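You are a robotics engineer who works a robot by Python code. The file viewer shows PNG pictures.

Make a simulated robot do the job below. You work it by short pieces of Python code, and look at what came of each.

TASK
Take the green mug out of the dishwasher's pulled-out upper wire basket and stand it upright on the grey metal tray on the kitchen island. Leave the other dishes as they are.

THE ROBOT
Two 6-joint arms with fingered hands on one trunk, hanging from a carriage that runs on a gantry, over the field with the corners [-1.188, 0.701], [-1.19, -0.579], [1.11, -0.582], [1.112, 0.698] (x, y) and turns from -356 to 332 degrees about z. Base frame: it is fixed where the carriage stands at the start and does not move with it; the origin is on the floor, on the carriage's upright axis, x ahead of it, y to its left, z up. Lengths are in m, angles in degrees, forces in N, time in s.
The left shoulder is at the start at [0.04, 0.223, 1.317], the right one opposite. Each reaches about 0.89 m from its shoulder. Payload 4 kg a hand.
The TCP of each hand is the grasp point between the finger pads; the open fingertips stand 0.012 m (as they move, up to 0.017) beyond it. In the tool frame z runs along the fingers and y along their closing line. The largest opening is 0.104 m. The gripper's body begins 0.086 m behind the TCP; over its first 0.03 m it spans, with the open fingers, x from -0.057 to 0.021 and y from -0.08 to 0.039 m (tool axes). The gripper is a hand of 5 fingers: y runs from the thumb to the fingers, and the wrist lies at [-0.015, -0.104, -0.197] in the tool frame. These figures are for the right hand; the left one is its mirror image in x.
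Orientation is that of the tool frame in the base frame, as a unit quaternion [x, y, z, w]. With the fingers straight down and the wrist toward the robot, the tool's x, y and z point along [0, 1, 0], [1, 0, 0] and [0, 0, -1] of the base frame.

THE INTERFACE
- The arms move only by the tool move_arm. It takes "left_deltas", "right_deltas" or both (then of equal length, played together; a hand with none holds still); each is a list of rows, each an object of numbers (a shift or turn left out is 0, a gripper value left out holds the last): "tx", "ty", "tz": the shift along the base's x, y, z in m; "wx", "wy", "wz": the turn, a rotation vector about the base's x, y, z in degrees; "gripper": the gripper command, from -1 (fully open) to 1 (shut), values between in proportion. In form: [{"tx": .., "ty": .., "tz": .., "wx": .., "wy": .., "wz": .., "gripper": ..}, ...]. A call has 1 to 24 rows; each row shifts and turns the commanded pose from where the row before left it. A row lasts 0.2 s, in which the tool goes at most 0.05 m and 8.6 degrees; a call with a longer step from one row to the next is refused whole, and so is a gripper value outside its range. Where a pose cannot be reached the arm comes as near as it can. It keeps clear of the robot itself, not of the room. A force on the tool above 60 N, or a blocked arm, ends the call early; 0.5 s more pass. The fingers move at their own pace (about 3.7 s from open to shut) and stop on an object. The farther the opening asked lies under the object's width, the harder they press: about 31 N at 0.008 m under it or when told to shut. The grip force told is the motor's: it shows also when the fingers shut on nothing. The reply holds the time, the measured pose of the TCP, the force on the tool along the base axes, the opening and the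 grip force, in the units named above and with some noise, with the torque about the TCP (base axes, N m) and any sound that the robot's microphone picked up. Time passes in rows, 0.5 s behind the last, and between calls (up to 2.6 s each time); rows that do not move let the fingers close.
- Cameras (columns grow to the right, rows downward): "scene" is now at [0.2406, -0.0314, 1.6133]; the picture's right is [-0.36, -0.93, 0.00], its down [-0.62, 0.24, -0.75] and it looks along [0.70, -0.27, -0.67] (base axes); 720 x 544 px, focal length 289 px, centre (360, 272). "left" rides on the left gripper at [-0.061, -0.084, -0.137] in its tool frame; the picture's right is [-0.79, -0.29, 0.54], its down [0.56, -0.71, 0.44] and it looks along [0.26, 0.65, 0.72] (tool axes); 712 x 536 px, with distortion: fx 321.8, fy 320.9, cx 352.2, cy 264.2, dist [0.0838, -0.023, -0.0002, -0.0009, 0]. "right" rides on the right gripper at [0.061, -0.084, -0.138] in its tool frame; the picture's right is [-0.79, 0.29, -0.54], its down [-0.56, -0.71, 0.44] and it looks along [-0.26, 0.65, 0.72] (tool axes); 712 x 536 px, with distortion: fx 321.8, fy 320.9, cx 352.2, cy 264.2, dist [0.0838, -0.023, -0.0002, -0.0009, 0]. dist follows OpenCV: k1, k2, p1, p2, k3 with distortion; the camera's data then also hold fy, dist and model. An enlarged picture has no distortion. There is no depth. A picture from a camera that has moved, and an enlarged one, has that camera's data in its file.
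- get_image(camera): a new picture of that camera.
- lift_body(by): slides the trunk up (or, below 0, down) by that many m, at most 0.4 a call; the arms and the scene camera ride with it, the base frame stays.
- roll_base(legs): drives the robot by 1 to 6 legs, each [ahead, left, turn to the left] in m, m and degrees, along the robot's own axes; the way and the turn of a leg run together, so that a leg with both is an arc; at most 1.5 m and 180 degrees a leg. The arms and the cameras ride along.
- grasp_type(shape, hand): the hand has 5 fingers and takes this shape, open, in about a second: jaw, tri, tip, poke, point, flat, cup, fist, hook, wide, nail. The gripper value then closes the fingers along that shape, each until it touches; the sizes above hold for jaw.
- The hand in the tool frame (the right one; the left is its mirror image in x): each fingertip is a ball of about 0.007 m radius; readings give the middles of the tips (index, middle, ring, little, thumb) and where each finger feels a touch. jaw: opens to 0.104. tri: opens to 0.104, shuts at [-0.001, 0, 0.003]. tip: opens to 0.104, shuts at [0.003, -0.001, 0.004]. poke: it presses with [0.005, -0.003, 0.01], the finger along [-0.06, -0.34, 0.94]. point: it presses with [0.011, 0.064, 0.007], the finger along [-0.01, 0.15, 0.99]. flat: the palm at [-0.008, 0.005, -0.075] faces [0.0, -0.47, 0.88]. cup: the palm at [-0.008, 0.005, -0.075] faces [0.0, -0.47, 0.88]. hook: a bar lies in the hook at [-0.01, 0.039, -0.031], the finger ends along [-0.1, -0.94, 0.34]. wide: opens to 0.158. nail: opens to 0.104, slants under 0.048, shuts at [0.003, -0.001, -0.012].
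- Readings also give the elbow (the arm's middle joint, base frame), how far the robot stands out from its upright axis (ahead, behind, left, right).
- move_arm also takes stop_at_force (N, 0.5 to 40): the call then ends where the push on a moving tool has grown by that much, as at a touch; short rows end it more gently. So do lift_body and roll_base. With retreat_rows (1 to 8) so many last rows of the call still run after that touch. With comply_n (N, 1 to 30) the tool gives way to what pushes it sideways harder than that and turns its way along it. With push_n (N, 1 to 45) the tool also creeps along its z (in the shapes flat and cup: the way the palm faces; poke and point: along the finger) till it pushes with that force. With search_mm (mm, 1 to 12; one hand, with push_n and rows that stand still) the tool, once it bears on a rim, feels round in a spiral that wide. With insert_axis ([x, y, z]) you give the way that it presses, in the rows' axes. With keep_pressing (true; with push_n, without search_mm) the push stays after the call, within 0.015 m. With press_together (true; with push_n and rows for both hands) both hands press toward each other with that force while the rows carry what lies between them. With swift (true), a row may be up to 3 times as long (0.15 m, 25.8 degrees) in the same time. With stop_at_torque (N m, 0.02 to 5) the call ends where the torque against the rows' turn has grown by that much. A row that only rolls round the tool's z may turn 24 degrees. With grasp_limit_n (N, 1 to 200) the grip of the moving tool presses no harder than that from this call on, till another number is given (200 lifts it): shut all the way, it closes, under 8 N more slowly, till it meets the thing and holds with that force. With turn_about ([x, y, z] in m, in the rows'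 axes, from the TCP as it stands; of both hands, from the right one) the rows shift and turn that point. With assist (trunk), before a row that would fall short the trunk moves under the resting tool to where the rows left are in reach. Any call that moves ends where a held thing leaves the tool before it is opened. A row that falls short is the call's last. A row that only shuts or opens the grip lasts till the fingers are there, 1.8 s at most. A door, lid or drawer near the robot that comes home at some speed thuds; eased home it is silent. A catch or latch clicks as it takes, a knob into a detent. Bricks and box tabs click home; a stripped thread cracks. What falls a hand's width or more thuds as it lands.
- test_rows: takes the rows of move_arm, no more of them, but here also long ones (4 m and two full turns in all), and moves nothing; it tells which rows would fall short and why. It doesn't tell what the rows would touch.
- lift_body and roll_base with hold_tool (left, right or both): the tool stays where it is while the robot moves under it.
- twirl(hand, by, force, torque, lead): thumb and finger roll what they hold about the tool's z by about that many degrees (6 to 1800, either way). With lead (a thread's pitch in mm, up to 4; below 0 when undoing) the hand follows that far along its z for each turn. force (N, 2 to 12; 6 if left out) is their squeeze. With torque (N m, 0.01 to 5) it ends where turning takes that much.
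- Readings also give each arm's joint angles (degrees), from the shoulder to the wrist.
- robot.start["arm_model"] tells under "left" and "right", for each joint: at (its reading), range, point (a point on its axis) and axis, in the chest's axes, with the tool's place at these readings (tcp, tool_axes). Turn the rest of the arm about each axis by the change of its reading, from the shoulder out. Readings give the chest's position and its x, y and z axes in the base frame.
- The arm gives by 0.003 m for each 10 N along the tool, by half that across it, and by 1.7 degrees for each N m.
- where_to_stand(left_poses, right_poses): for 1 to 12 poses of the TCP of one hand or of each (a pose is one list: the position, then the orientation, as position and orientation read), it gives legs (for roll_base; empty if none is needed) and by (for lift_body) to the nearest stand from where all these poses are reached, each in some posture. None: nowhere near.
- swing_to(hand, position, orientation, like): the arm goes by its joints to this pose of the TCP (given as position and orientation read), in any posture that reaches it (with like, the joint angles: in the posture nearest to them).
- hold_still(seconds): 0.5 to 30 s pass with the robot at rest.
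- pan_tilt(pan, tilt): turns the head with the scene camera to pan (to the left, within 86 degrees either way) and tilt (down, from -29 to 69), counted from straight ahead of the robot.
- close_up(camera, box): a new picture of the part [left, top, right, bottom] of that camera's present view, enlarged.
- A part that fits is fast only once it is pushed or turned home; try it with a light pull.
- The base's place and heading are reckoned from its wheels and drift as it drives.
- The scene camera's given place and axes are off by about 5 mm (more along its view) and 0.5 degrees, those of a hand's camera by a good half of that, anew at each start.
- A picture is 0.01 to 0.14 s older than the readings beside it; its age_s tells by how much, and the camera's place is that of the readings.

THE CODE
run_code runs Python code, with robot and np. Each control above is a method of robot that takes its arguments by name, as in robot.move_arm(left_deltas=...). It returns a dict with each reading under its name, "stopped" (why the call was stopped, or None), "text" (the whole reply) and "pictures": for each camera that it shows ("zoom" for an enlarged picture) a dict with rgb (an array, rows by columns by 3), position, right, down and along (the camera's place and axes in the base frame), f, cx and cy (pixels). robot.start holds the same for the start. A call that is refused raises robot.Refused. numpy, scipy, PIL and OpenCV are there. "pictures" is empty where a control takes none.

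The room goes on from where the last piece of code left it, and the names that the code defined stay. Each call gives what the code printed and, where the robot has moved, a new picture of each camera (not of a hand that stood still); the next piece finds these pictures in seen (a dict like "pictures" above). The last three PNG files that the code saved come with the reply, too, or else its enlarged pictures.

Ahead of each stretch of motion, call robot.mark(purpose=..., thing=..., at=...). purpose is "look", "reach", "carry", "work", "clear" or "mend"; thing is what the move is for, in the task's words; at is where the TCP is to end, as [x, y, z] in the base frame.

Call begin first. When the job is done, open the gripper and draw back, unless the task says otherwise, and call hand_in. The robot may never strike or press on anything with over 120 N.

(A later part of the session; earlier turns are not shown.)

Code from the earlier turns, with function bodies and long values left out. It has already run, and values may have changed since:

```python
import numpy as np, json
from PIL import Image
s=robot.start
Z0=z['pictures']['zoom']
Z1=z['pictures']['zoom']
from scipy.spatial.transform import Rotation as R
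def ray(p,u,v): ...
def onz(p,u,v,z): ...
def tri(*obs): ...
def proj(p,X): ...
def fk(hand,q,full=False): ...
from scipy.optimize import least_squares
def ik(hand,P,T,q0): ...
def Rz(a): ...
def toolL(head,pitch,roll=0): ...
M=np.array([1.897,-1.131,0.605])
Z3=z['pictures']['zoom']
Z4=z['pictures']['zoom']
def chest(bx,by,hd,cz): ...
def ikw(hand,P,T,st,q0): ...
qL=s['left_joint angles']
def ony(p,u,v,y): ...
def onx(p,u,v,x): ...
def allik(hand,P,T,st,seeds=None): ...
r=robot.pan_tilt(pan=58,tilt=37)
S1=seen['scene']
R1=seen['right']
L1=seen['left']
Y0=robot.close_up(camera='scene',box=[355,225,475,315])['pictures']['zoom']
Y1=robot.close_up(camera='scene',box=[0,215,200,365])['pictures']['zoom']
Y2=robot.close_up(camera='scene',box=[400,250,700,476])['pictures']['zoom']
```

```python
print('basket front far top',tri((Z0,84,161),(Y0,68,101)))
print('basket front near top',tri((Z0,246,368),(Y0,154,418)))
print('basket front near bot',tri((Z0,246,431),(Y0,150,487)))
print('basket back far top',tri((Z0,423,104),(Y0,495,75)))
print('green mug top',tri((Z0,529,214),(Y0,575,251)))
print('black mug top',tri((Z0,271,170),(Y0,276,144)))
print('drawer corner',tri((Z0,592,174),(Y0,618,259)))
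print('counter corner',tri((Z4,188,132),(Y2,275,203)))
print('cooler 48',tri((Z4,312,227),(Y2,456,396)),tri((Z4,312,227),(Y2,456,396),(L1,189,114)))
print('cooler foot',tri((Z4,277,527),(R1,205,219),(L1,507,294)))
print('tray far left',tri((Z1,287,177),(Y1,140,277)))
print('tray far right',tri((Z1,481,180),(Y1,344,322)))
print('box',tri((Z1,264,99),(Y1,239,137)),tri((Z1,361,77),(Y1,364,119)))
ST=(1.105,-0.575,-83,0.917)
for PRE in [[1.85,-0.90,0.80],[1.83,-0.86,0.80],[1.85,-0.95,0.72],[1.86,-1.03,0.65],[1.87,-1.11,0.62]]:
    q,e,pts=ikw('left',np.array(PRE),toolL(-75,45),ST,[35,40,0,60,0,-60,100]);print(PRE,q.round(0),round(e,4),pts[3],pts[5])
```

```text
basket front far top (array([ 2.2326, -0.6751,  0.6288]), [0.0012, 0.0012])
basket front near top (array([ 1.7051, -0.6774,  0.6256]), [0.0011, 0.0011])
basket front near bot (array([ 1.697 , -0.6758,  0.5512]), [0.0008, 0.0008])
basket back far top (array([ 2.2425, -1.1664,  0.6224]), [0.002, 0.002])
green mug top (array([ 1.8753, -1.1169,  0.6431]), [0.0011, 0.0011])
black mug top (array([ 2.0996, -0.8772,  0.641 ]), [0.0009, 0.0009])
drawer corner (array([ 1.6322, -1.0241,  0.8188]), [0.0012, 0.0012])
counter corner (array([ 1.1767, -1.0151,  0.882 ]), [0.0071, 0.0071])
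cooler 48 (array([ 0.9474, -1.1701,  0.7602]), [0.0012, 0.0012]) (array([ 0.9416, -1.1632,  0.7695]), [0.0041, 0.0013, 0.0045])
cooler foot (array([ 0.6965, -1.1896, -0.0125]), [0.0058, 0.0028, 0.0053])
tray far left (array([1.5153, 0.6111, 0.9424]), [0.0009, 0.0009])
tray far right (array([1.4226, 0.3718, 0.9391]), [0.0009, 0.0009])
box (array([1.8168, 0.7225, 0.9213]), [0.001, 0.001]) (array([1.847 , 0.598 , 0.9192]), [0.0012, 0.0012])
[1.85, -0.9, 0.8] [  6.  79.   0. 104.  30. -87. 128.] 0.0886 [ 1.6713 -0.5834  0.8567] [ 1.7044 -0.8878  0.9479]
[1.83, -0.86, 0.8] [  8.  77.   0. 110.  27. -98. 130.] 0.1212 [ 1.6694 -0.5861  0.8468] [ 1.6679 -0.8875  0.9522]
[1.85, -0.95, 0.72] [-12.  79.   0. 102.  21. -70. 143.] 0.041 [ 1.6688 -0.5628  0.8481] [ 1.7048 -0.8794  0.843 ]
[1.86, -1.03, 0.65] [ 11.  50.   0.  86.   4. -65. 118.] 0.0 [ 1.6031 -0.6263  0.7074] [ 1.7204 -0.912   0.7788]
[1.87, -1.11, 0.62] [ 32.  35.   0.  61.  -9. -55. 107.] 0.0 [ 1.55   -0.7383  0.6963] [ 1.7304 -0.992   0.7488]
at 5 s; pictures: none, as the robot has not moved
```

```python
path=[([1.86,-0.90,0.76],-62),([1.87,-0.96,0.72],-70),([1.87,-1.03,0.66],-75),([1.88,-1.12,0.615],-76),([1.905,-1.14,0.60],-76),([1.89,-1.13,0.615],-88)]
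for bh in [-72,-76,-80]:
  for cz in [0.917,0.96]:
    print(bh,cz)
    q=[35,30,0,70,0,-60,100]
    for P,hd in path:
        q,e,pts=ikw('left',np.array(P),toolL(hd,45),(1.105,-0.575,bh,cz),q);print('  ',P,hd,q.round(0),round(e,4),pts[3].round(3),pts[5].round(3))
```

```text
-72 0.917
   [1.86, -0.9, 0.76] -62 [ 21.  47.   0. 104.   2. -91. 113.] 0.0 [ 1.605 -0.571  0.711] [ 1.697 -0.816  0.889]
   [1.87, -0.96, 0.72] -70 [ 27.  38.   0.  91.  -1. -78. 102.] 0.0 [ 1.578 -0.621  0.69 ] [ 1.721 -0.855  0.849]
   [1.87, -1.03, 0.66] -75 [ 34.  28.   0.  73.  -8. -63.  97.] 0.0 [ 1.543 -0.681  0.683] [ 1.73  -0.912  0.789]
   [1.88, -1.12, 0.615] -76 [ 53.  19.   0.  33. -23. -41. 102.] 0.0 [ 1.523 -0.775  0.748] [ 1.742 -1.     0.744]
   [1.905, -1.14, 0.6] -76 [ 66.  20.   0.   4. -40. -25. 117.] 0.0165 [ 1.534 -0.802  0.814] [ 1.757 -1.006  0.731]
   [1.89, -1.13, 0.615] -88 [ 70.  21.   0.   2. -14. -20.  84.] 0.0034 [ 1.545 -0.802  0.838] [ 1.783 -0.986  0.743]
-72 0.96
   [1.86, -0.9, 0.76] -62 [ 16.  46.   0. 102.  -0. -86. 116.] 0.0 [ 1.594 -0.558  0.738] [ 1.697 -0.816  0.889]
   [1.87, -0.96, 0.72] -70 [ 23.  37.   0.  88.  -4. -72. 105.] 0.0 [ 1.567 -0.611  0.718] [ 1.721 -0.855  0.849]
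   [1.87, -1.03, 0.66] -75 [ 32.  27.   0.  69. -11. -57. 100.] 0.0 [ 1.535 -0.676  0.715] [ 1.73  -0.912  0.789]
   [1.88, -1.12, 0.615] -76 [ 56.  19.   0.  18. -33. -30. 112.] 0.0 [ 1.523 -0.785  0.805] [ 1.742 -1.     0.744]
   [1.905, -1.14, 0.6] -76 [ 63.  20.   0.   3. -46. -21. 125.] 0.0298 [ 1.532 -0.796  0.837] [ 1.748 -0.997  0.736]
   [1.89, -1.13, 0.615] -88 [ 63.  21.   0.   9. -14. -19.  87.] 0.0081 [ 1.539 -0.791  0.839] [ 1.775 -0.978  0.746]
-76 0.917
   [1.86, -0.9, 0.76] -62 [ -3.  76.   0. 110.  21. -83. 142.] 0.0 [ 1.662 -0.504  0.834] [ 1.697 -0.816  0.889]
   [1.87, -0.96, 0.72] -70 [ 18.  49.   0.  96.   6. -78. 112.] 0.0 [ 1.608 -0.591  0.713] [ 1.721 -0.855  0.849]
   [1.87, -1.03, 0.66] -75 [ 28.  35.   0.  78.  -4. -65. 102.] 0.0 [ 1.562 -0.666  0.683] [ 1.73  -0.912  0.789]
   [1.88, -1.12, 0.615] -76 [ 47.  24.   0.  42. -18. -46. 102.] 0.0 [ 1.529 -0.769  0.726] [ 1.742 -1.     0.744]
   [1.905, -1.14, 0.6] -76 [ 65.  24.   0.   4. -36. -25. 115.] 0.0047 [ 1.538 -0.815  0.812] [ 1.764 -1.016  0.73 ]
   [1.89, -1.13, 0.615] -88 [ 70.  26.   0.   2.  -9. -20.  80.] 0.0147 [ 1.55  -0.815  0.838] [ 1.792 -0.994  0.742]
-76 0.96
   [1.86, -0.9, 0.76] -62 [ -1.  65.   0. 107.  12. -83. 136.] 0.0 [ 1.641 -0.512  0.816] [ 1.697 -0.816  0.889]
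   [1.87, -0.96, 0.72] -70 [ 14.  47.   0.  93.   2. -73. 114.] 0.0 [ 1.596 -0.585  0.739] [ 1.721 -0.855  0.849]
   [1.87, -1.03, 0.66] -75 [ 26.  33.   0.  73.  -7. -59. 104.] 0.0 [ 1.552 -0.662  0.715] [ 1.73  -0.912  0.789]
   [1.88, -1.12, 0.615] -76 [ 48.  23.   0.  32. -23. -37. 108.] 0.0 [ 1.525 -0.775  0.771] [ 1.742 -1.     0.744]
   [1.905, -1.14, 0.6] -76 [ 61.  24.   0.   3. -42. -21. 124.] 0.0182 [ 1.535 -0.808  0.834] [ 1.756 -1.006  0.733]
   [1.89, -1.13, 0.615] -88 [ 65.  25.   0.   2. -13. -15.  87.] 0.0022 [ 1.545 -0.81   0.856] [ 1.782 -0.985  0.743]
-80 0.917
   [1.86, -0.9, 0.76] -62 [ -4.  78.   0. 108.  22. -87. 144.] 0.0333 [ 1.667 -0.542  0.843] [ 1.693 -0.857  0.888]
   [1.87, -0.96, 0.72] -70 [ -0.  69.   0. 100.  17. -73. 132.] 0.0 [ 1.653 -0.549  0.793] [ 1.721 -0.855  0.849]
   [1.87, -1.03, 0.66] -75 [ 20.  44.   0.  82.   1. -66. 109.] 0.0 [ 1.586 -0.646  0.694] [ 1.73  -0.912  0.789]
   [1.88, -1.12, 0.615] -76 [ 41.  30.   0.  50. -13. -49. 103.] 0.0 [ 1.539 -0.761  0.712] [ 1.742 -1.     0.744]
   [1.905, -1.14, 0.6] -76 [ 54.  29.   0.  23. -21. -34. 106.] 0.0 [ 1.539 -0.807  0.766] [ 1.767 -1.02   0.729]
   [1.89, -1.13, 0.615] -88 [ 44.  33.   0.  45.   3. -41.  84.] 0.0 [ 1.555 -0.762  0.73 ] [ 1.781 -0.984  0.744]
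-80 0.96
   [1.86, -0.9, 0.76] -62 [-12.  78.   0. 107.  18. -81. 151.] 0.0274 [ 1.665 -0.532  0.883] [ 1.693 -0.849  0.884]
   [1.87, -0.96, 0.72] -70 [  0.  61.   0.  97.  10. -70. 130.] 0.0 [ 1.635 -0.554  0.796] [ 1.721 -0.855  0.849]
   [1.87, -1.03, 0.66] -75 [ 18.  41.   0.  78.  -2. -60. 111.] 0.0 [ 1.573 -0.645  0.723] [ 1.73  -0.912  0.789]
   [1.88, -1.12, 0.615] -76 [ 41.  29.   0.  41. -17. -41. 107.] 0.0 [ 1.532 -0.766  0.752] [ 1.742 -1.     0.744]
   [1.905, -1.14, 0.6] -76 [ 59.  28.   0.   4. -38. -21. 122.] 0.0073 [ 1.538 -0.821  0.831] [ 1.763 -1.014  0.731]
   [1.89, -1.13, 0.615] -88 [ 64.  30.   0.   2.  -7. -16.  82.] 0.0125 [ 1.549 -0.823  0.856] [ 1.79  -0.992  0.741]
at 5 s; pictures: none, as the robot has not moved
```

```python
ST=(1.105,-0.576,-77,0.917)
PRE=np.array([1.85,-0.915,0.75]);TP=toolL(-64,45)
qPRE,e,pts=ikw('left',PRE,TP,ST,[20,45,0,100,0,-80,110]);print(qPRE,e)
c,C=chest(*ST);Prel=C.T@(PRE-c);Trel=C.T@TP
bx,by,bh=r['robot x, y, heading']
c1,C1=chest(bx,by,bh,1.317)
P1=C1@Prel+c1;T1=C1@Trel;print(P1)
for a in np.linspace(0,1,11):
    qq=np.array(qL)*(1-a)+qPRE*a
    p,t,pts=fk('left',qq,True);print(round(a,1),(C1@p+c1).round(3),(C1@pts[3]+c1).round(3),(C1@pts[5]+c1).round(3))
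def leg_to(cur,tgt):
    th=np.radians(tgt[2]-cur[2]);D=(Rz(cur[2]).T@np.array([tgt[0]-cur[0],tgt[1]-cur[1],0]))
    k=1 if abs(th)<1e-6 else (th/2)/np.sin(th/2)
    v=Rz(-np.degrees(th)/2)@D*k
    return [float(v[0]),float(v[1]),float(np.degrees(th))]
def along_leg(cur,leg,a):
    th=np.radians(leg[2])*a
    k=1 if abs(th)<1e-6 else np.sin(th/2)/(th/2)
    D=Rz(cur[2]+np.degrees(th)/2)@np.array([leg[0],leg[1],0])*a*k
    return cur[0]+D[0],cur[1]+D[1],cur[2]+np.degrees(th)
leg=leg_to((bx,by,bh),ST);print(leg)
for a in np.linspace(0,1,6):
    x,y,h=along_leg((bx,by,bh),leg,a)
    print(np.round([x,y,h],3),'R fingers',(Rz(h)@[0.42,-0.405,0.83]+[x,y,0]).round(3),'L',(Rz(h)@Prel+[x,y,1.317]).round(3))
```

```text
[ -5.5945  77.3946   0.     110.5162  20.9582 -81.1923 143.8856] 0.0006949708214055827
[ 1.2429 -0.4579  1.15  ]
0.0 [ 0.679 -0.859  0.744] [ 0.663 -0.466  1.071] [ 0.648 -0.758  0.941]
0.1 [ 0.83  -0.858  0.751] [ 0.708 -0.432  1.045] [ 0.75  -0.717  0.904]
0.2 [ 0.951 -0.835  0.788] [ 0.752 -0.391  1.028] [ 0.848 -0.663  0.886]
0.3 [ 1.029 -0.798  0.838] [ 0.792 -0.345  1.021] [ 0.937 -0.601  0.889]
0.4 [ 1.072 -0.751  0.881] [ 0.83  -0.297  1.024] [ 1.015 -0.538  0.915]
0.5 [ 1.097 -0.698  0.911] [ 0.865 -0.249  1.038] [ 1.076 -0.481  0.962]
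0.6 [ 1.119 -0.64   0.934] [ 0.895 -0.205  1.063] [ 1.117 -0.436  1.025]
0.7 [ 1.148 -0.583  0.958] [ 0.922 -0.166  1.097] [ 1.136 -0.406  1.095]
0.8 [ 1.185 -0.53   0.997] [ 0.945 -0.135  1.139] [ 1.133 -0.393  1.166]
0.9 [ 1.221 -0.487  1.059] [ 0.963 -0.114  1.187] [ 1.11  -0.394  1.23 ]
1.0 [ 1.243 -0.458  1.15 ] [ 0.976 -0.102  1.239] [ 1.068 -0.405  1.279]
[0.4941912351249513, 0.5305885721651091, -12.099999999999994]
[  0.443  -0.283 -64.9  ] R fingers [ 0.255 -0.835  0.83 ] L [ 1.243 -0.458  1.15 ]
[  0.58  -0.33 -67.32] R fingers [ 0.369 -0.874  0.83 ] L [ 1.372 -0.539  1.15 ]
[  0.715  -0.383 -69.74 ] R fingers [ 0.481 -0.917  0.83 ] L [ 1.497 -0.625  1.15 ]
[  0.848  -0.442 -72.16 ] R fingers [ 0.591 -0.966  0.83 ] L [ 1.619 -0.717  1.15 ]
[  0.978  -0.506 -74.58 ] R fingers [ 0.699 -1.019  0.83 ] L [ 1.737 -0.813  1.15 ]
[  1.105  -0.576 -77.   ] R fingers [ 0.805 -1.076  0.83 ] L [ 1.85  -0.915  1.15 ]
at 5 s; pictures: none, as the robot has not moved
```

```python
for bh_ in [-76,-77]:
  for PRE,hd in [([1.84,-0.92,0.735],-62),([1.83,-0.91,0.74],-62),([1.83,-0.91,0.74],-68),([1.82,-0.90,0.75],-66),([1.83,-0.92,0.73],-70)]:
    q,e,pts=ikw('left',np.array(PRE),toolL(hd,45),(1.105,-0.576,bh_,0.917),[20,45,0,100,0,-80,110]);print(bh_,PRE,hd,q.round(0),round(e,4),pts[3],pts[5])
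```

```text
-76 [1.84, -0.92, 0.735] -62 [ 10.  55.   0. 107.   5. -90. 125.] 0.0 [ 1.619  -0.5568  0.7261] [ 1.6774 -0.8364  0.8638]
-76 [1.83, -0.91, 0.74] -62 [  6.  59.   0. 112.   9. -91. 130.] 0.0 [ 1.6303 -0.5359  0.7463] [ 1.6674 -0.8264  0.8688]
-76 [1.83, -0.91, 0.74] -68 [ -8.  77.   0. 114.  19. -79. 143.] 0.0044 [ 1.6606 -0.4988  0.8342] [ 1.6761 -0.8151  0.8685]
-76 [1.82, -0.9, 0.75] -66 [ -6.  76.   0. 116.  19. -85. 144.] 0.0088 [ 1.6598 -0.501   0.8292] [ 1.6615 -0.8158  0.8782]
-76 [1.83, -0.92, 0.73] -70 [ -5.  72.   0. 112.  17. -78. 138.] 0.0 [ 1.6535 -0.5015  0.8082] [ 1.6806 -0.8146  0.8588]
-77 [1.84, -0.92, 0.735] -62 [  6.  60.   0. 109.   9. -89. 131.] 0.0 [ 1.6332 -0.5431  0.7505] [ 1.6774 -0.8364  0.8638]
-77 [1.83, -0.91, 0.74] -62 [ -2.  70.   0. 113.  15. -88. 141.] 0.0 [ 1.6518 -0.5167  0.7976] [ 1.6674 -0.8264  0.8688]
-77 [1.83, -0.91, 0.74] -68 [ -8.  77.   0. 113.  19. -81. 144.] 0.0127 [ 1.6619 -0.5084  0.8344] [ 1.6743 -0.825   0.8677]
-77 [1.82, -0.9, 0.75] -66 [ -6.  76.   0. 116.  19. -87. 144.] 0.017 [ 1.661  -0.5106  0.8294] [ 1.6593 -0.8255  0.8776]
-77 [1.83, -0.92, 0.73] -70 [ -9.  77.   0. 112.  19. -77. 144.] 0.0075 [ 1.6619 -0.5061  0.8359] [ 1.6791 -0.8234  0.858 ]
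at 5 s; pictures: none, as the robot has not moved
```

```python
ST=(1.105,-0.576,-76,0.917)
PRE=np.array([1.84,-0.915,0.74]);TP=toolL(-61,45)
qPRE,e,pts=ikw('left',PRE,TP,ST,[20,45,0,100,0,-80,110]);print(qPRE,e)
c,C=chest(*ST);Prel=C.T@(PRE-c);Trel=C.T@TP
P1=C1@Prel+c1;T1=C1@Trel
robot.mark(purpose='reach',thing='green mug',at=[1.84,-0.915,1.14])
r=robot.swing_to(hand='left',position=P1.tolist(),orientation=R.from_matrix(T1).as_quat().tolist(),like=qPRE.tolist())
def show(r,h='left'):
    for k in ['stopped','t']+[h+'_'+k for k in ['position','orientation','force','ft_torque','gripper_width','grip_force','joint angles','elbow']]+['robot x, y, heading','chest position']: print(k,r.get(k))
    ex=[k for k in r if k not in s]
    for k in ex: print('EXTRA',k,r[k])
show(r)
if r['stopped'] is None and np.linalg.norm(np.array(r['left_position'])-P1)<0.02:
    r=robot.roll_base(legs=[leg_to(r['robot x, y, heading'],ST)])
    show(r)
```

```text
[  9.9254  55.7729   0.     108.2228   6.1124 -91.4654 125.9399] 1.898192350461715e-09
stopped None
t 11.2
left_position [1.2297, -0.4754, 1.1395]
left_orientation [0.392, 0.837, -0.162, 0.347]
left_force [-0.2, -0.1, -0.6]
left_ft_torque [0.02, -0.01, 0.0]
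left_gripper_width 0.1039
left_grip_force 0.1
left_joint angles [10.2, 55.6, 0.0, 108.2, 6.1, -91.5, 125.5]
left_elbow [0.9494, -0.1634, 1.1316]
robot x, y, heading [0.4434, -0.2826, -64.9]
chest position [0.4438, -0.2824, 1.3167]
stopped None
t 15.3
left_position [1.836, -0.8978, 1.1391]
left_orientation [0.465, 0.799, -0.192, 0.33]
left_force [-0.1, -0.4, 0.7]
left_ft_torque [0.01, 0.01, -0.02]
left_gripper_width 0.1039
left_grip_force 0.0
left_joint angles [10.0, 55.8, 0.0, 108.3, 6.2, -91.4, 125.7]
left_elbow [1.6121, -0.5392, 1.1305]
robot x, y, heading [1.0972, -0.5699, -75.0]
chest position [1.0967, -0.5687, 1.3155]
at 15 s; pictures: scene, right, left
```

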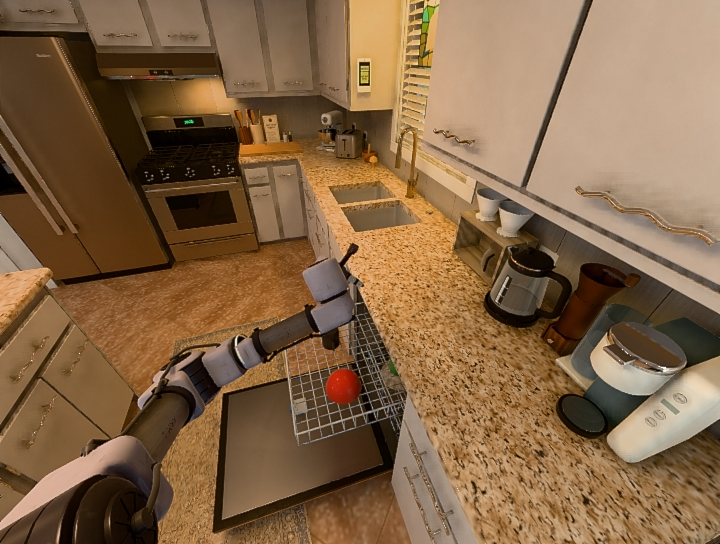

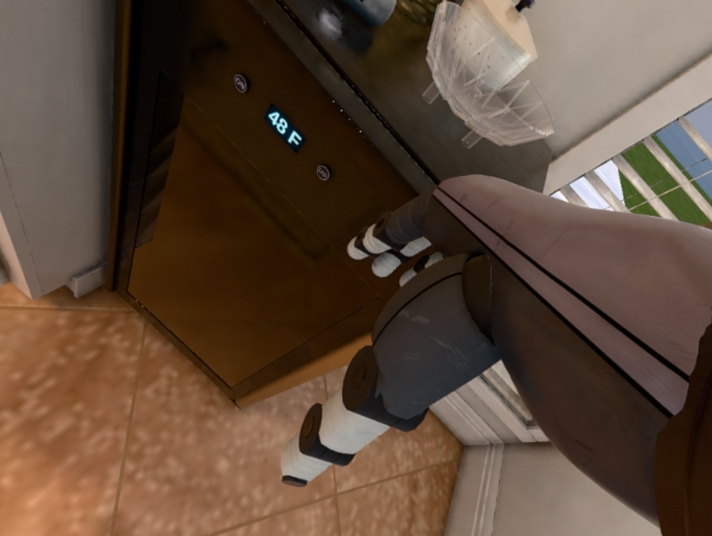

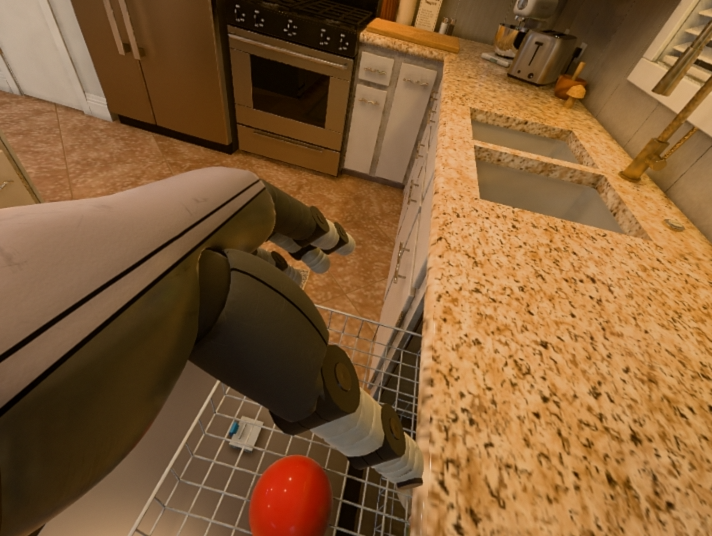

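```python
S2=seen['scene'];R2=seen['right'];L2=seen['left']
print(S2['position'],L2['position'],r['right_position'])
def plane(p,a,b):
    o,d1=ray(p,*a);o,d2=ray(p,*b);n=np.cross(d1,d2);n/=np.linalg.norm(n);return n,n@o
def line_at(pl,x):
    A=np.array([p[0][1:] for p in pl]);b=np.array([p[1]-p[0][0]*x for p in pl]);return np.linalg.lstsq(A,b,rcond=None)[0]
pa=plane(L2,(436,150),(413,500));pb=plane(S2,(358,290),(478,543));pc=plane(Z0,(412,0),(719,222));pd=plane(Y0,(466,0),(719,366))
for x in [1.5,1.8,2.1]: print(x,line_at([pa,pb],x),line_at([pa,pc],x),line_at([pa,pd],x),line_at([pb,pc],x))
print('48',tri((Z4,312,227),(Y2,456,396),(L1,189,114),(R2,285,129)))
X0=robot.close_up(camera='scene',box=[270,230,410,336])['pictures']['zoom']
X1=robot.close_up(camera='scene',box=[275,335,435,456])['pictures']['zoom']
X2=robot.close_up(camera='left',box=[120,280,460,536])['pictures']['zoom']
```

```text
[ 1.2228 -0.7509  1.6202] [ 1.736  -0.8925  1.2797] [0.7931, -1.0079, 0.8331]
1.5 [-1.0413  0.7592] [-1.0082  0.8747] [-1.011   0.8647] [-1.      0.8807]
1.8 [-1.0568  0.706 ] [-1.0107  0.8673] [-1.0126  0.8606] [-0.9991  0.8758]
2.1 [-1.0724  0.6528] [-1.0131  0.86  ] [-1.0141  0.8564] [-0.9983  0.8708]
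48 (array([ 0.9403, -1.1624,  0.7701]), [0.0043, 0.0022, 0.004, 0.0018])
at 15 s; pictures: 022_zoom.png, 023_zoom.png, 024_zoom.png
```

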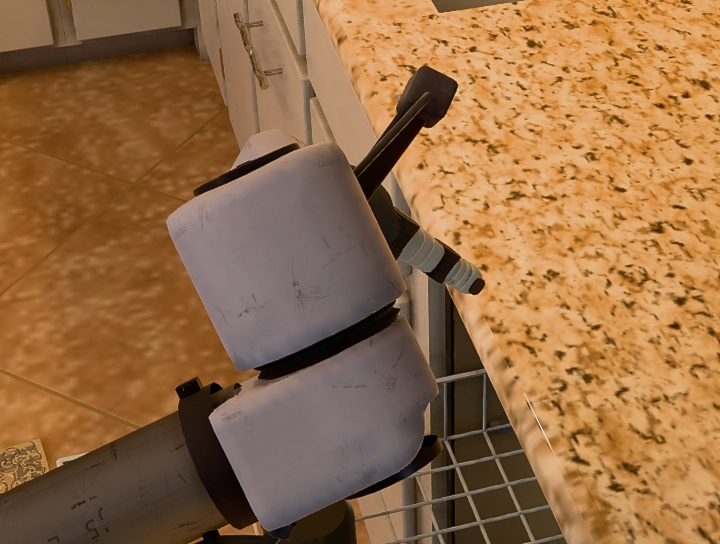

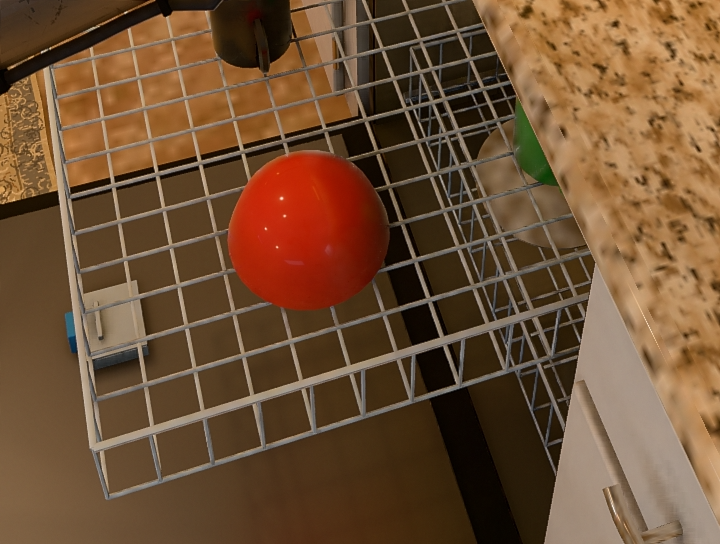

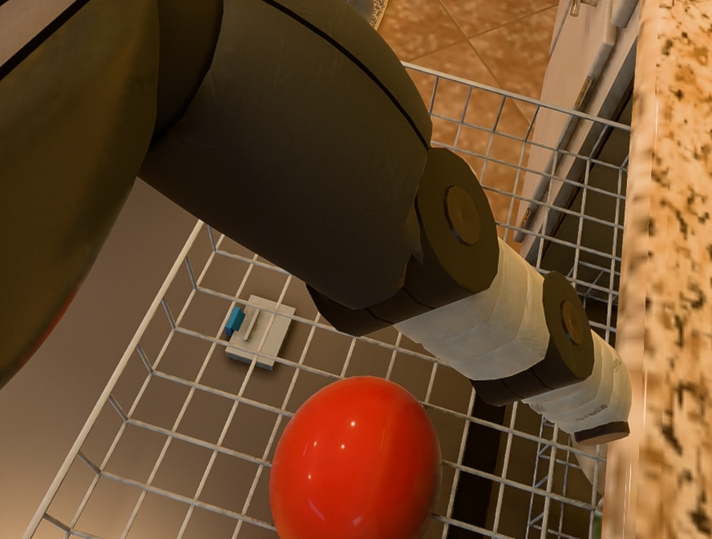

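```python
robot.mark(purpose='reach',thing='green mug',at=[1.836,-0.898,0.74])
r=robot.lift_body(by=-0.4)
show(r)
```

```text
stopped None
t 20.8
left_position [1.835, -0.8986, 0.7411]
left_orientation [0.465, 0.799, -0.192, 0.33]
left_force [0.0, -0.4, 0.5]
left_ft_torque [-0.03, 0.01, -0.02]
left_gripper_width 0.1039
left_grip_force 0.1
left_joint angles [9.9, 55.9, 0.0, 108.3, 6.3, -91.4, 125.8]
left_elbow [1.6119, -0.5397, 0.7302]
robot x, y, heading [1.0975, -0.57, -75.0]
chest position [1.0962, -0.5706, 0.9182]
at 21 s; pictures: scene, right, left
```

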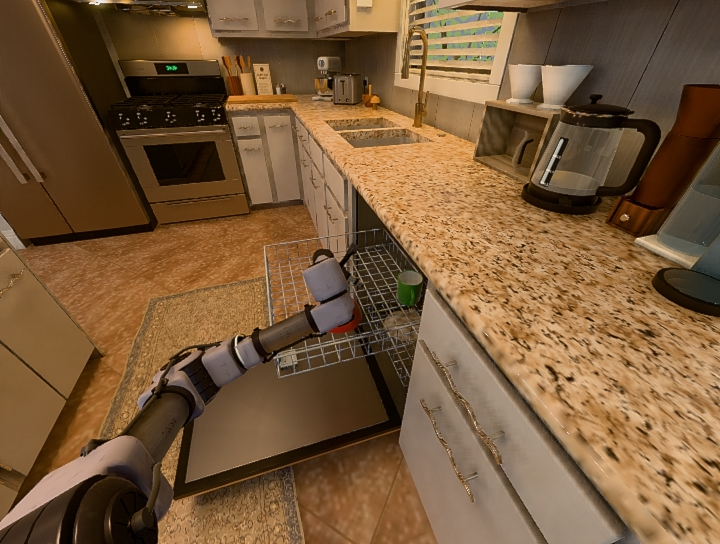

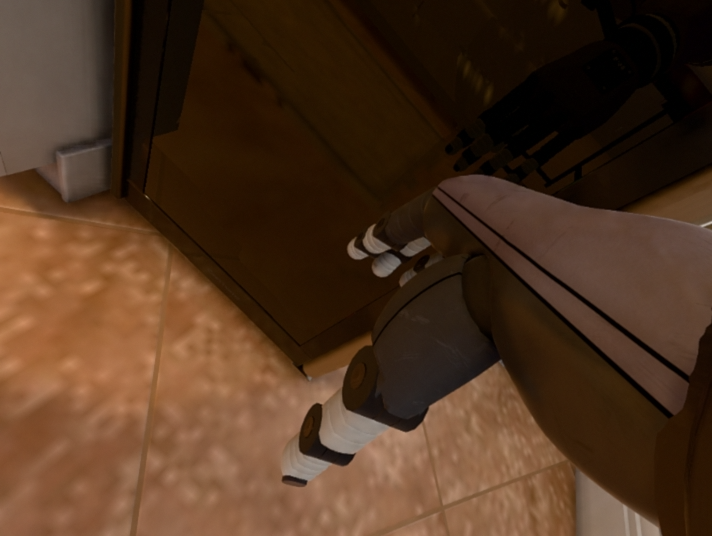

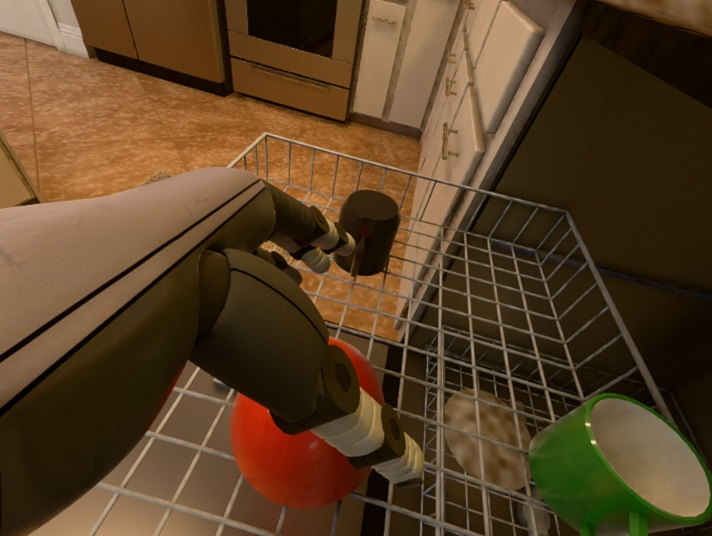

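```python
S3=seen['scene'];L3=seen['left']
W0=robot.close_up(camera='scene',box=[375,262,445,315])['pictures']['zoom']
W1=robot.close_up(camera='left',box=[500,376,712,536])['pictures']['zoom']
W2=robot.close_up(camera='scene',box=[250,215,470,381])['pictures']['zoom']
```

```text
at 21 s; pictures: 027_zoom.png, 028_zoom.png, 029_zoom.png
```

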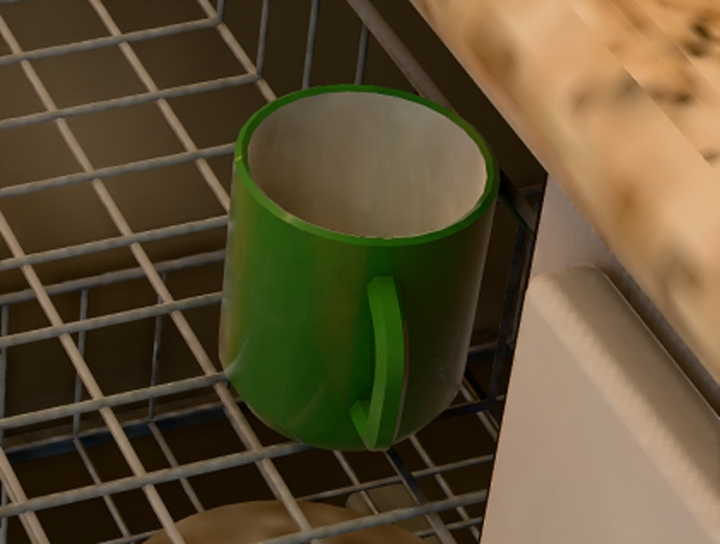

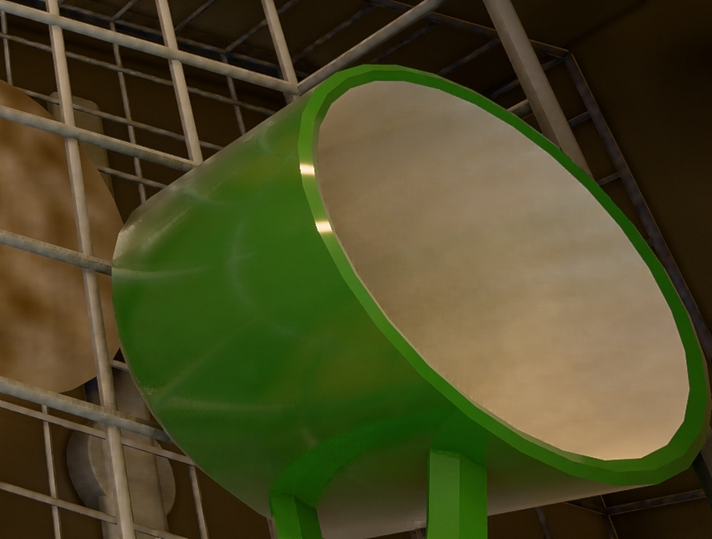

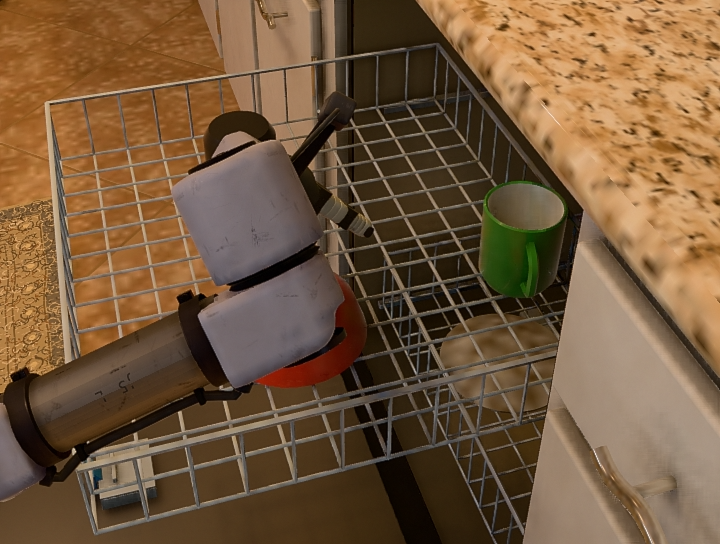

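```python
rimW0=[(235,158),(245,124),(275,99),(320,86),(370,85),(420,97),(465,120),(492,152),(498,178)]
rimW1=[(300,150),(305,100),(335,72),(375,64),(420,71),(470,91),(530,126),(590,178),(650,248),(690,320),(707,385),(703,440),(680,474)]
inW0=[(247,160),(256,128),(282,105),(325,93),(370,92),(417,103),(458,125),(482,153),(486,180),(470,212),(430,232),(380,238),(330,232),(285,211),(257,185)]
inW1=[(315,160),(320,120),(340,94),(378,81),(420,85),(468,102),(520,131),(580,181),(635,245),(670,310),(688,375),(685,420),(665,448),(630,459),(590,458),(540,442),(480,407),(425,360),(375,300),(335,235)]
def res(x):
    out=[]
    for p,pp,rad,w in [(W0,rimW0,x[3],.6),(W1,rimW1,x[3],1),(W0,inW0,x[4],.6),(W1,inW1,x[4],1)]:
        for u,v in pp:
            out.append(w*(np.linalg.norm(onz(p,u,v,x[2])[:2]-x[:2])-rad))
    return np.array(out)
f=least_squares(res,[1.88,-1.12,0.64,0.04,0.037]);print(f.x,np.abs(f.fun).max())
MC=f.x[:3].copy();MR=f.x[3]
def circ(p,pp,z):
    P=np.array([onz(p,u,v,z)[:2] for u,v in pp])
    g=least_squares(lambda x:np.linalg.norm(P-x[:2],axis=1)-x[2],[*P.mean(0),0.04]);return g.x,np.abs(g.fun).max()
for z in [0.625,0.635,0.645]: print(z,circ(W0,inW0,z),circ(W1,inW1,z))
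h1=tri((W0,380,277),(W1,457,453));h2=tri((W0,361,403),(W1,293,497));print('handle top',h1,'low',h2)
for h in (h1,h2):
    d=h[0]-MC;print(np.degrees(np.arctan2(d[1],d[0])),np.linalg.norm(d[:2]))
print('back far top',tri((W2,437,46),(L3,567,211)),'front far top',tri((W2,47,103),(L3,266,134)))
for z in [0.615,0.625]: print('back rim',onz(W1,497,0,z),onz(W1,570,150,z),onz(W0,365,15,z),onz(W0,530,215,z))
print('drawer corner',tri((Z0,592,174),(Y0,618,259),(W2,580,243)))
print('opening edge',line_at([plane(W0,(546,175),(483,540))],0), ony(W0,546,175,-1.045),ony(W0,483,540,-1.045),ony(Z3,510,45,-1.045),ony(Z3,428,540,-1.045))
print('far top of opening',onx(L3,583,37,2.28),onx(L3,711,110,2.28),'counter under',ony(L3,640,14,-1.01),ony(L3,705,33,-1.01))
T=R.from_quat(r['left_orientation']).as_matrix();P=np.array(r['left_position'])
th=P+T@np.array(r['left_fingertips'][4]);print('thumb proj',proj(W2,th),proj(L3,th))
print('bowl',tri((X1,308,225),(X2,355,470)),tri((X1,308,225),(L3,308,423)))
```

```text
[ 1.8688 -1.1211  0.6556  0.041   0.0374] 0.00658322382201603
0.625 (array([ 1.8967, -1.1335,  0.0386]), np.float64(0.0003887063883900588)) (array([ 1.8886, -1.1545,  0.0425]), np.float64(0.0006210006413860242))
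0.635 (array([ 1.8854, -1.127 ,  0.038 ]), np.float64(0.00038218227987323744)) (array([ 1.8827, -1.1443,  0.0408]), np.float64(0.0005967806473861151))
0.645 (array([ 1.8741, -1.1206,  0.0373]), np.float64(0.0003756581713383056)) (array([ 1.8767, -1.1341,  0.0392]), np.float64(0.0005725606533424354))
handle top (array([ 1.8312, -1.1079,  0.64  ]), [0.0036, 0.0036]) low (array([ 1.8321, -1.1088,  0.5872]), [0.004, 0.004])
160.6012041043705 0.03989622823274574
161.4230592136061 0.03878148092443709
back far top (array([ 2.1562, -1.1304,  0.6768]), [0.0035, 0.0035]) front far top (array([ 2.2372, -0.6766,  0.6325]), [0.0035, 0.0035])
back rim [ 1.9772 -1.2001  0.615 ] [ 1.931  -1.2012  0.615 ] [ 1.985  -1.1753  0.615 ] [ 1.8675 -1.1787  0.615 ]
back rim [ 1.9682 -1.1886  0.625 ] [ 1.9237 -1.1896  0.625 ] [ 1.9725 -1.1683  0.625 ] [ 1.8568 -1.1717  0.625 ]
drawer corner (array([ 1.632 , -1.0249,  0.8188]), [0.0019, 0.0007, 0.0016])
opening edge [ 0.0482 -0.0004] [ 1.6627 -1.045   0.8183] [ 1.6613 -1.045   0.7072] [ 1.67   -1.045   0.8372] [ 1.6695 -1.045   0.6046]
far top of opening [ 2.28   -1.0728  0.8398] [ 2.28   -1.2623  0.7974] counter under [ 2.021  -1.01    0.8752] [ 1.9492 -1.01    0.8753]
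thumb proj [[367.0913 223.2332]] [[402.8623 462.6104]]
bowl (array([ 1.8612, -0.8795,  0.5642]), [0.0024, 0.0024]) (array([ 1.8448, -0.8788,  0.587 ]), [0.0053, 0.0053])
at 21 s; pictures: none, as the robot has not moved
```

```python
for y in [-1.04,-1.06,-1.08]: print(y,ony(L3,583,37,y),ony(L3,711,110,y))
V0=robot.close_up(camera='left',box=[440,0,712,205])['pictures']['zoom']
V1=robot.close_up(camera='left',box=[220,120,620,421])['pictures']['zoom']
im=(np.clip((V0['rgb']/255.)**0.55,0,1)*255).astype(np.uint8);Image.fromarray(im).save('v0.png')
Image.fromarray(V1['rgb']).save('v1.png')
```

```text
-1.04 [ 2.1811 -1.04    0.8474] [ 1.9533 -1.04    0.8479]
-1.06 [ 2.2414 -1.06    0.8427] [ 1.9827 -1.06    0.8434]
-1.08 [ 2.3017 -1.08    0.8381] [ 2.0121 -1.08    0.8388]
at 21 s; pictures: v0.png, v1.png
```

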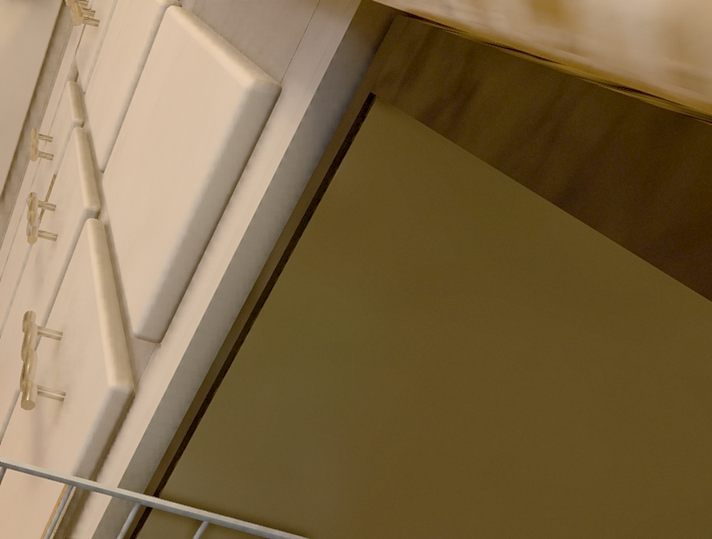

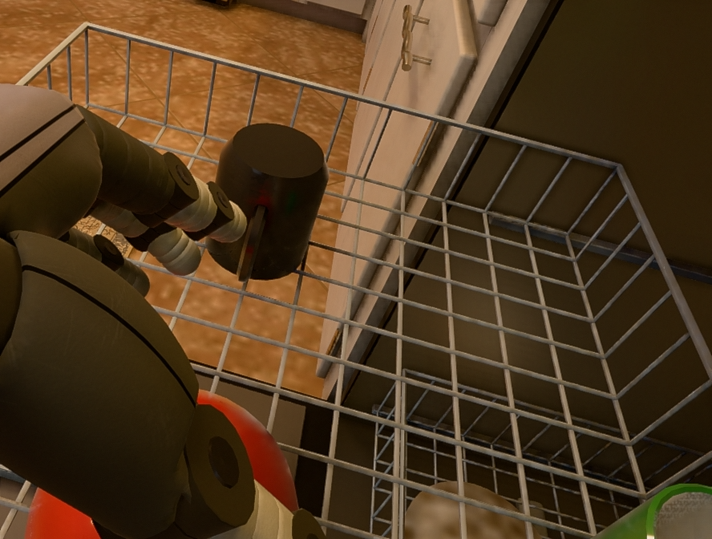

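```python
def pose(r,h='left'): return np.array(r[h+'_position']),R.from_quat(r[h+'_orientation']).as_matrix()
def rows_for(P0,T0,wps):
    rows=[]
    for P,T,n in wps:
        d=(np.array(P)-P0)/n;w=np.degrees(R.from_matrix(T@T0.T).as_rotvec())/n
        for i in range(n): rows.append(dict(tx=float(d[0]),ty=float(d[1]),tz=float(d[2]),wx=float(w[0]),wy=float(w[1]),wz=float(w[2])))
        P0,T0=np.array(P),T
    return rows
TG=toolL(-76,45)
P0,T0=pose(r)
rows=rows_for(P0,T0,[([1.839,-0.945,0.70],toolL(-67,45),4),([1.846,-1.02,0.668],TG,5)])
t=robot.test_rows(left_deltas=rows+rows_for(np.array([1.846,-1.02,0.668]),TG,[([1.874,-1.135,0.625],TG,4)]));print(t['text'])
robot.mark(purpose='reach',thing='green mug',at=[1.872,-1.126,0.632])
r=robot.move_arm(left_deltas=rows)
show(r)
```

```text
every row is in reach
left fingertips at the last pose, as now bent (base frame): [[1.933, -1.13, 0.629], [1.931, -1.116, 0.614], [1.927, -1.099, 0.602], [1.915, -1.071, 0.597], [1.818, -1.15, 0.622]]
stopped None
t 23.2
left_position [1.8475, -1.0199, 0.6672]
left_orientation [0.569, 0.728, -0.236, 0.301]
left_force [0.8, 0.1, -0.2]
left_ft_torque [0.03, -0.03, -0.01]
left_gripper_width 0.1039
left_grip_force 0.1
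left_joint angles [27.4, 34.2, 0.0, 81.6, -3.6, -67.2, 100.5]
left_elbow [1.5529, -0.6536, 0.6776]
robot x, y, heading [1.0975, -0.57, -75.0]
chest position [1.0962, -0.5703, 0.9181]
EXTRA left joints allow a turn about the tool's z of [70.0, -100.0]
at 23 s; pictures: scene, left
```

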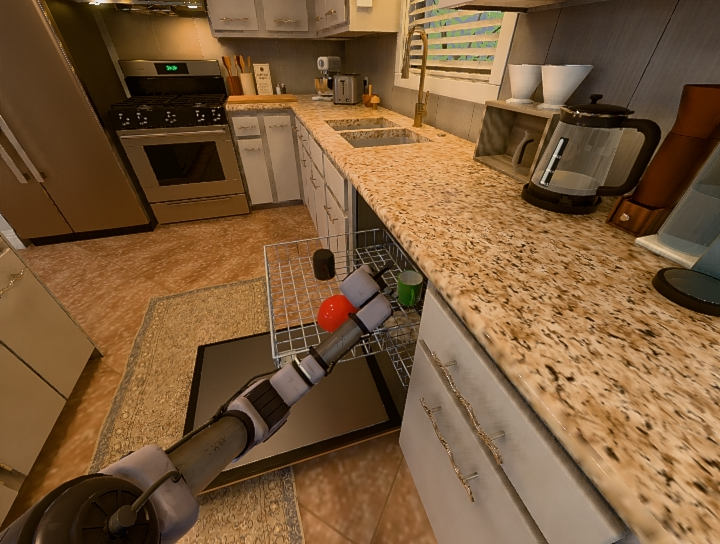

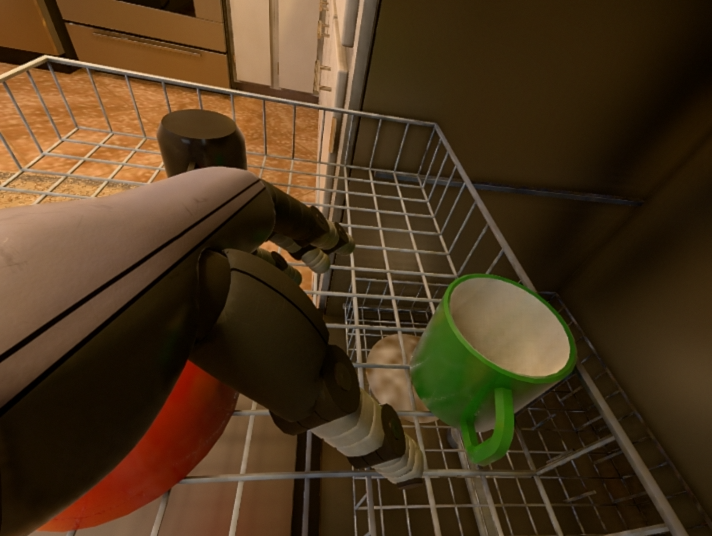

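```python
S4=seen['scene'];L4=seen['left']
U0=robot.close_up(camera='left',box=[350,255,650,481])['pictures']['zoom']
U1=robot.close_up(camera='scene',box=[325,245,455,343])['pictures']['zoom']
print(U0['position'],W1['position'])
```

```text
[ 1.7527 -0.9864  0.8071] [ 1.7367 -0.8926  0.8814]
at 23 s; pictures: 035_zoom.png, 036_zoom.png
```

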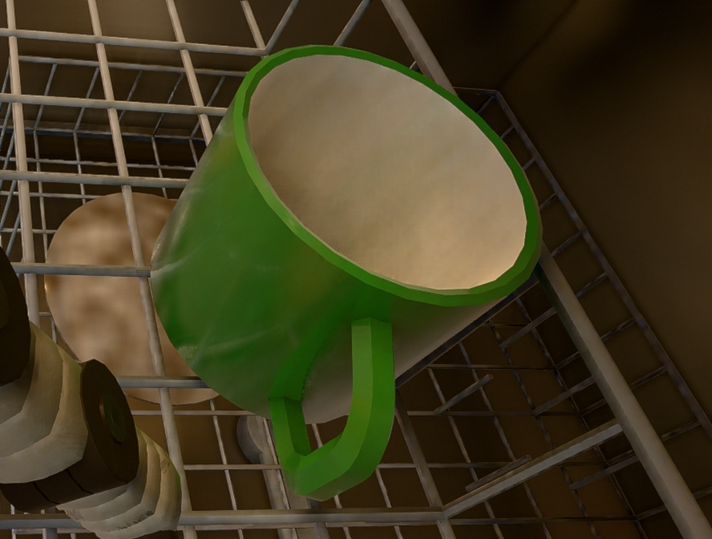

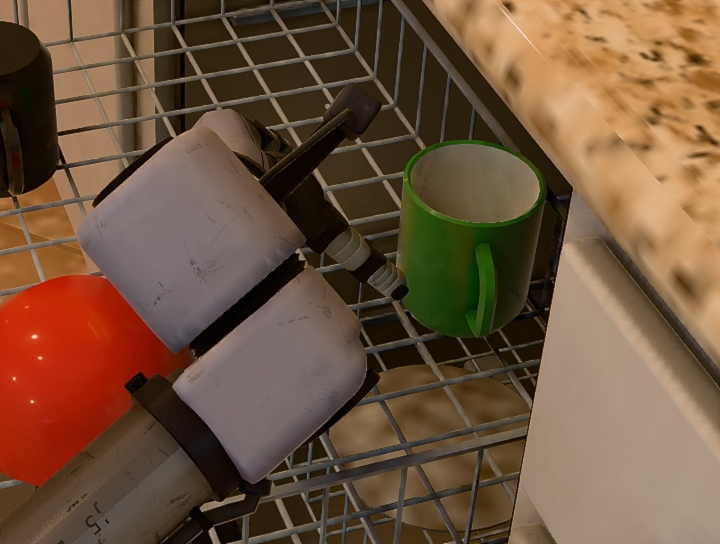

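```python
inU0=[(247,120),(252,92),(272,68),(305,55),(345,55),(390,68),(430,88),(470,120),(502,160),(522,200),(526,232),(516,262),(495,281),(465,289),(425,289),(385,279),(340,254),(300,222),(270,184),(252,150)]
outU0=[(240,88),(262,60),(300,46),(345,46),(395,60),(440,84),(480,115),(515,160),(536,205),(541,240)]
for z in [0.635,0.645,0.65,0.655,0.665]: print(z,circ(U0,inU0,z),circ(W1,inW1,z)[0],circ(W0,inW0,z)[0],circ(U0,outU0,z)[0])
print('handle top',tri((U0,372,320),(W1,457,453)),tri((U0,372,320),(W0,380,277)))
P,T=pose(r)
th=P+T@np.array(r['left_fingertips'][4]);print('thumb proj',proj(U1,th),proj(L4,th),'cam',proj(U1,L4['position']),proj(W2,L3['position']))
print('idx',proj(L4,P+T@np.array(r['left_fingertips'][0])),proj(L4,P+T@np.array(r['left_fingertips'][1])))
def onplane(p,u,v,X,n):
    o,d=ray(p,u,v);return o+d*((X-o)@n)/(d@n)
cx,cy,_=circ(U0,inU0,0.65)[0];MC=np.array([cx,cy,0.65])
a=np.radians(161);hd=np.array([np.cos(a),np.sin(a),0]);hn=np.array([-np.sin(a),np.cos(a),0])
for uv in [(372,320),(373,380),(372,420),(358,462),(335,485),(310,497),(292,470),(287,400)]:
    X=onplane(U0,*uv,MC,hn);print(uv,round((X-MC)@hd,4),round(X[2]-MC[2],4))
for z in [0.63,0.64]: print('back rim',onz(U0,397,0,z),onz(U0,690,538,z))
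```

```text
0.635 (array([ 1.8848, -1.1369,  0.0421]), np.float64(0.0006763175819213887)) [ 1.8827 -1.1443  0.0408] [ 1.8854 -1.127   0.038 ] [ 1.8859 -1.1378  0.0458]
0.645 (array([ 1.8771, -1.1282,  0.0396]), np.float64(0.0006370196389059862)) [ 1.8767 -1.1341  0.0392] [ 1.8741 -1.1206  0.0373] [ 1.8782 -1.129   0.0431]
0.65 (array([ 1.8733, -1.1238,  0.0384]), np.float64(0.0006173706674073992)) [ 1.8738 -1.129   0.0383] [ 1.8684 -1.1174  0.037 ] [ 1.8743 -1.1246  0.0418]
0.655 (array([ 1.8695, -1.1194,  0.0372]), np.float64(0.0005977216958920548)) [ 1.8708 -1.1238  0.0375] [ 1.8628 -1.1142  0.0367] [ 1.8705 -1.1202  0.0404]
0.665 (array([ 1.8618, -1.1107,  0.0347]), np.float64(0.000558423752864412)) [ 1.8649 -1.1136  0.0358] [ 1.8515 -1.1078  0.036 ] [ 1.8627 -1.1114  0.0378]
handle top (array([ 1.8276, -1.1012,  0.6513]), [0.0011, 0.0011]) (array([ 1.8322, -1.1082,  0.6371]), [0.0021, 0.0021])
thumb proj [[396.7874 275.7811]] [[406.0941 457.0289]] cam [[352.6387 111.7233]] [[337.7122 111.3027]]
idx [[347.8868 246.485 ]] [[324.0379 264.8693]]
(372, 320) 0.0431 -0.0116
(373, 380) 0.0577 -0.0129
(372, 420) 0.0664 -0.0145
(358, 462) 0.0732 -0.0218
(335, 485) 0.0748 -0.0334
(310, 497) 0.0738 -0.0469
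(292, 470) 0.0642 -0.0578
(287, 400) 0.0438 -0.0618
back rim [ 1.9644 -1.1795  0.63  ] [ 1.7877 -1.1739  0.63  ]
back rim [ 1.9525 -1.1686  0.64  ] [ 1.7857 -1.1633  0.64  ]
at 23 s; pictures: none, as the robot has not moved
```

```python
for nm,a_,b_ in [('tip',(400,292),(408,484)),('dj',(372,264),(380,447)),('mj',(325,228),(318,400))]:
    X,e=tri((U1,*a_),(L4,*b_));print(nm,T.T@(X-P),e)
MC=np.array([1.873,-1.123,0.65])
hp=np.array([(0.041,-0.016),(0.058,-0.017),(0.065,-0.019),(0.070,-0.025),(0.071,-0.035),(0.070,-0.046)])
hp=np.array([np.interp(np.linspace(0,5,30),range(6),hp[:,i]) for i in (0,1)]).T
H=MC+hp[:,:1]*hd+hp[:,1:]*np.array([0,0,1.])
def thumb_clear(P,T,y):
    pts=[(np.array([0,y,0.002])*(1-k)+np.array([0,-0.057,-0.05])*k,0.007+0.005*k) for k in np.linspace(0,1,12)]
    return min(np.linalg.norm(H-(P+T@p),axis=1).min()-rad-0.005 for p,rad in pts)
for hdg in [-76,-72]:
    Tg=toolL(hdg,45);fw=np.array([np.cos(np.radians(hdg)),np.sin(np.radians(hdg)),0])
    print(hdg,[(b,z,round(thumb_clear(np.r_[MC[:2],z]-b*fw,Tg,-0.059),4)) for b,z in [(0.07,0.662),(0.05,0.66),(0.04,0.659),(0.03,0.657),(0.02,0.651),(0.01,0.641),(0,0.63)]],'closed',thumb_clear(np.r_[MC[:2],0.63],Tg,-0.048))
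    q,e,pts=ikw('left',np.r_[MC[:2],0.63],Tg,(1.0962,-0.5703,-75,0.918),r['left_joint angles']);print(q,e,pts[3:])
```

```text
tip [ 0.0051 -0.0666  0.0032] [0.0008, 0.0008]
dj [ 0.0019 -0.0556 -0.0162] [0.0006, 0.0006]
mj [ 0.0003 -0.0438 -0.0505] [0.0003, 0.0003]
-76 [(0.07, 0.662, np.float64(0.0328)), (0.05, 0.66, np.float64(0.019)), (0.04, 0.659, np.float64(0.0151)), (0.03, 0.657, np.float64(0.013)), (0.02, 0.651, np.float64(0.0115)), (0.01, 0.641, np.float64(0.0099)), (0, 0.63, np.float64(0.0076))] closed 0.005366845939055208
[ 51.3416  22.6856   0.      38.4076 -19.5713 -44.9383 100.9424] 6.773084927480537e-11 [[ 1.5192 -0.7746  0.7433]
 [ 1.5791 -0.8547  0.7173]
 [ 1.7355 -1.0026  0.7588]
 [ 1.7751 -1.0247  0.7278]]
-72 [(0.07, 0.662, np.float64(0.0305)), (0.05, 0.66, np.float64(0.0181)), (0.04, 0.659, np.float64(0.0154)), (0.03, 0.657, np.float64(0.0147)), (0.02, 0.651, np.float64(0.0144)), (0.01, 0.641, np.float64(0.0128)), (0, 0.63, np.float64(0.0105))] closed 0.00814272597204196
[ 52.5427  21.5986   0.      35.9428 -24.8955 -46.2461 106.9745] 8.223165771015155e-10 [[ 1.5148 -0.7815  0.7474]
 [ 1.5735 -0.8616  0.7187]
 [ 1.7274 -1.0125  0.7588]
 [ 1.7685 -1.0318  0.7278]]
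at 23 s; pictures: none, as the robot has not moved
```

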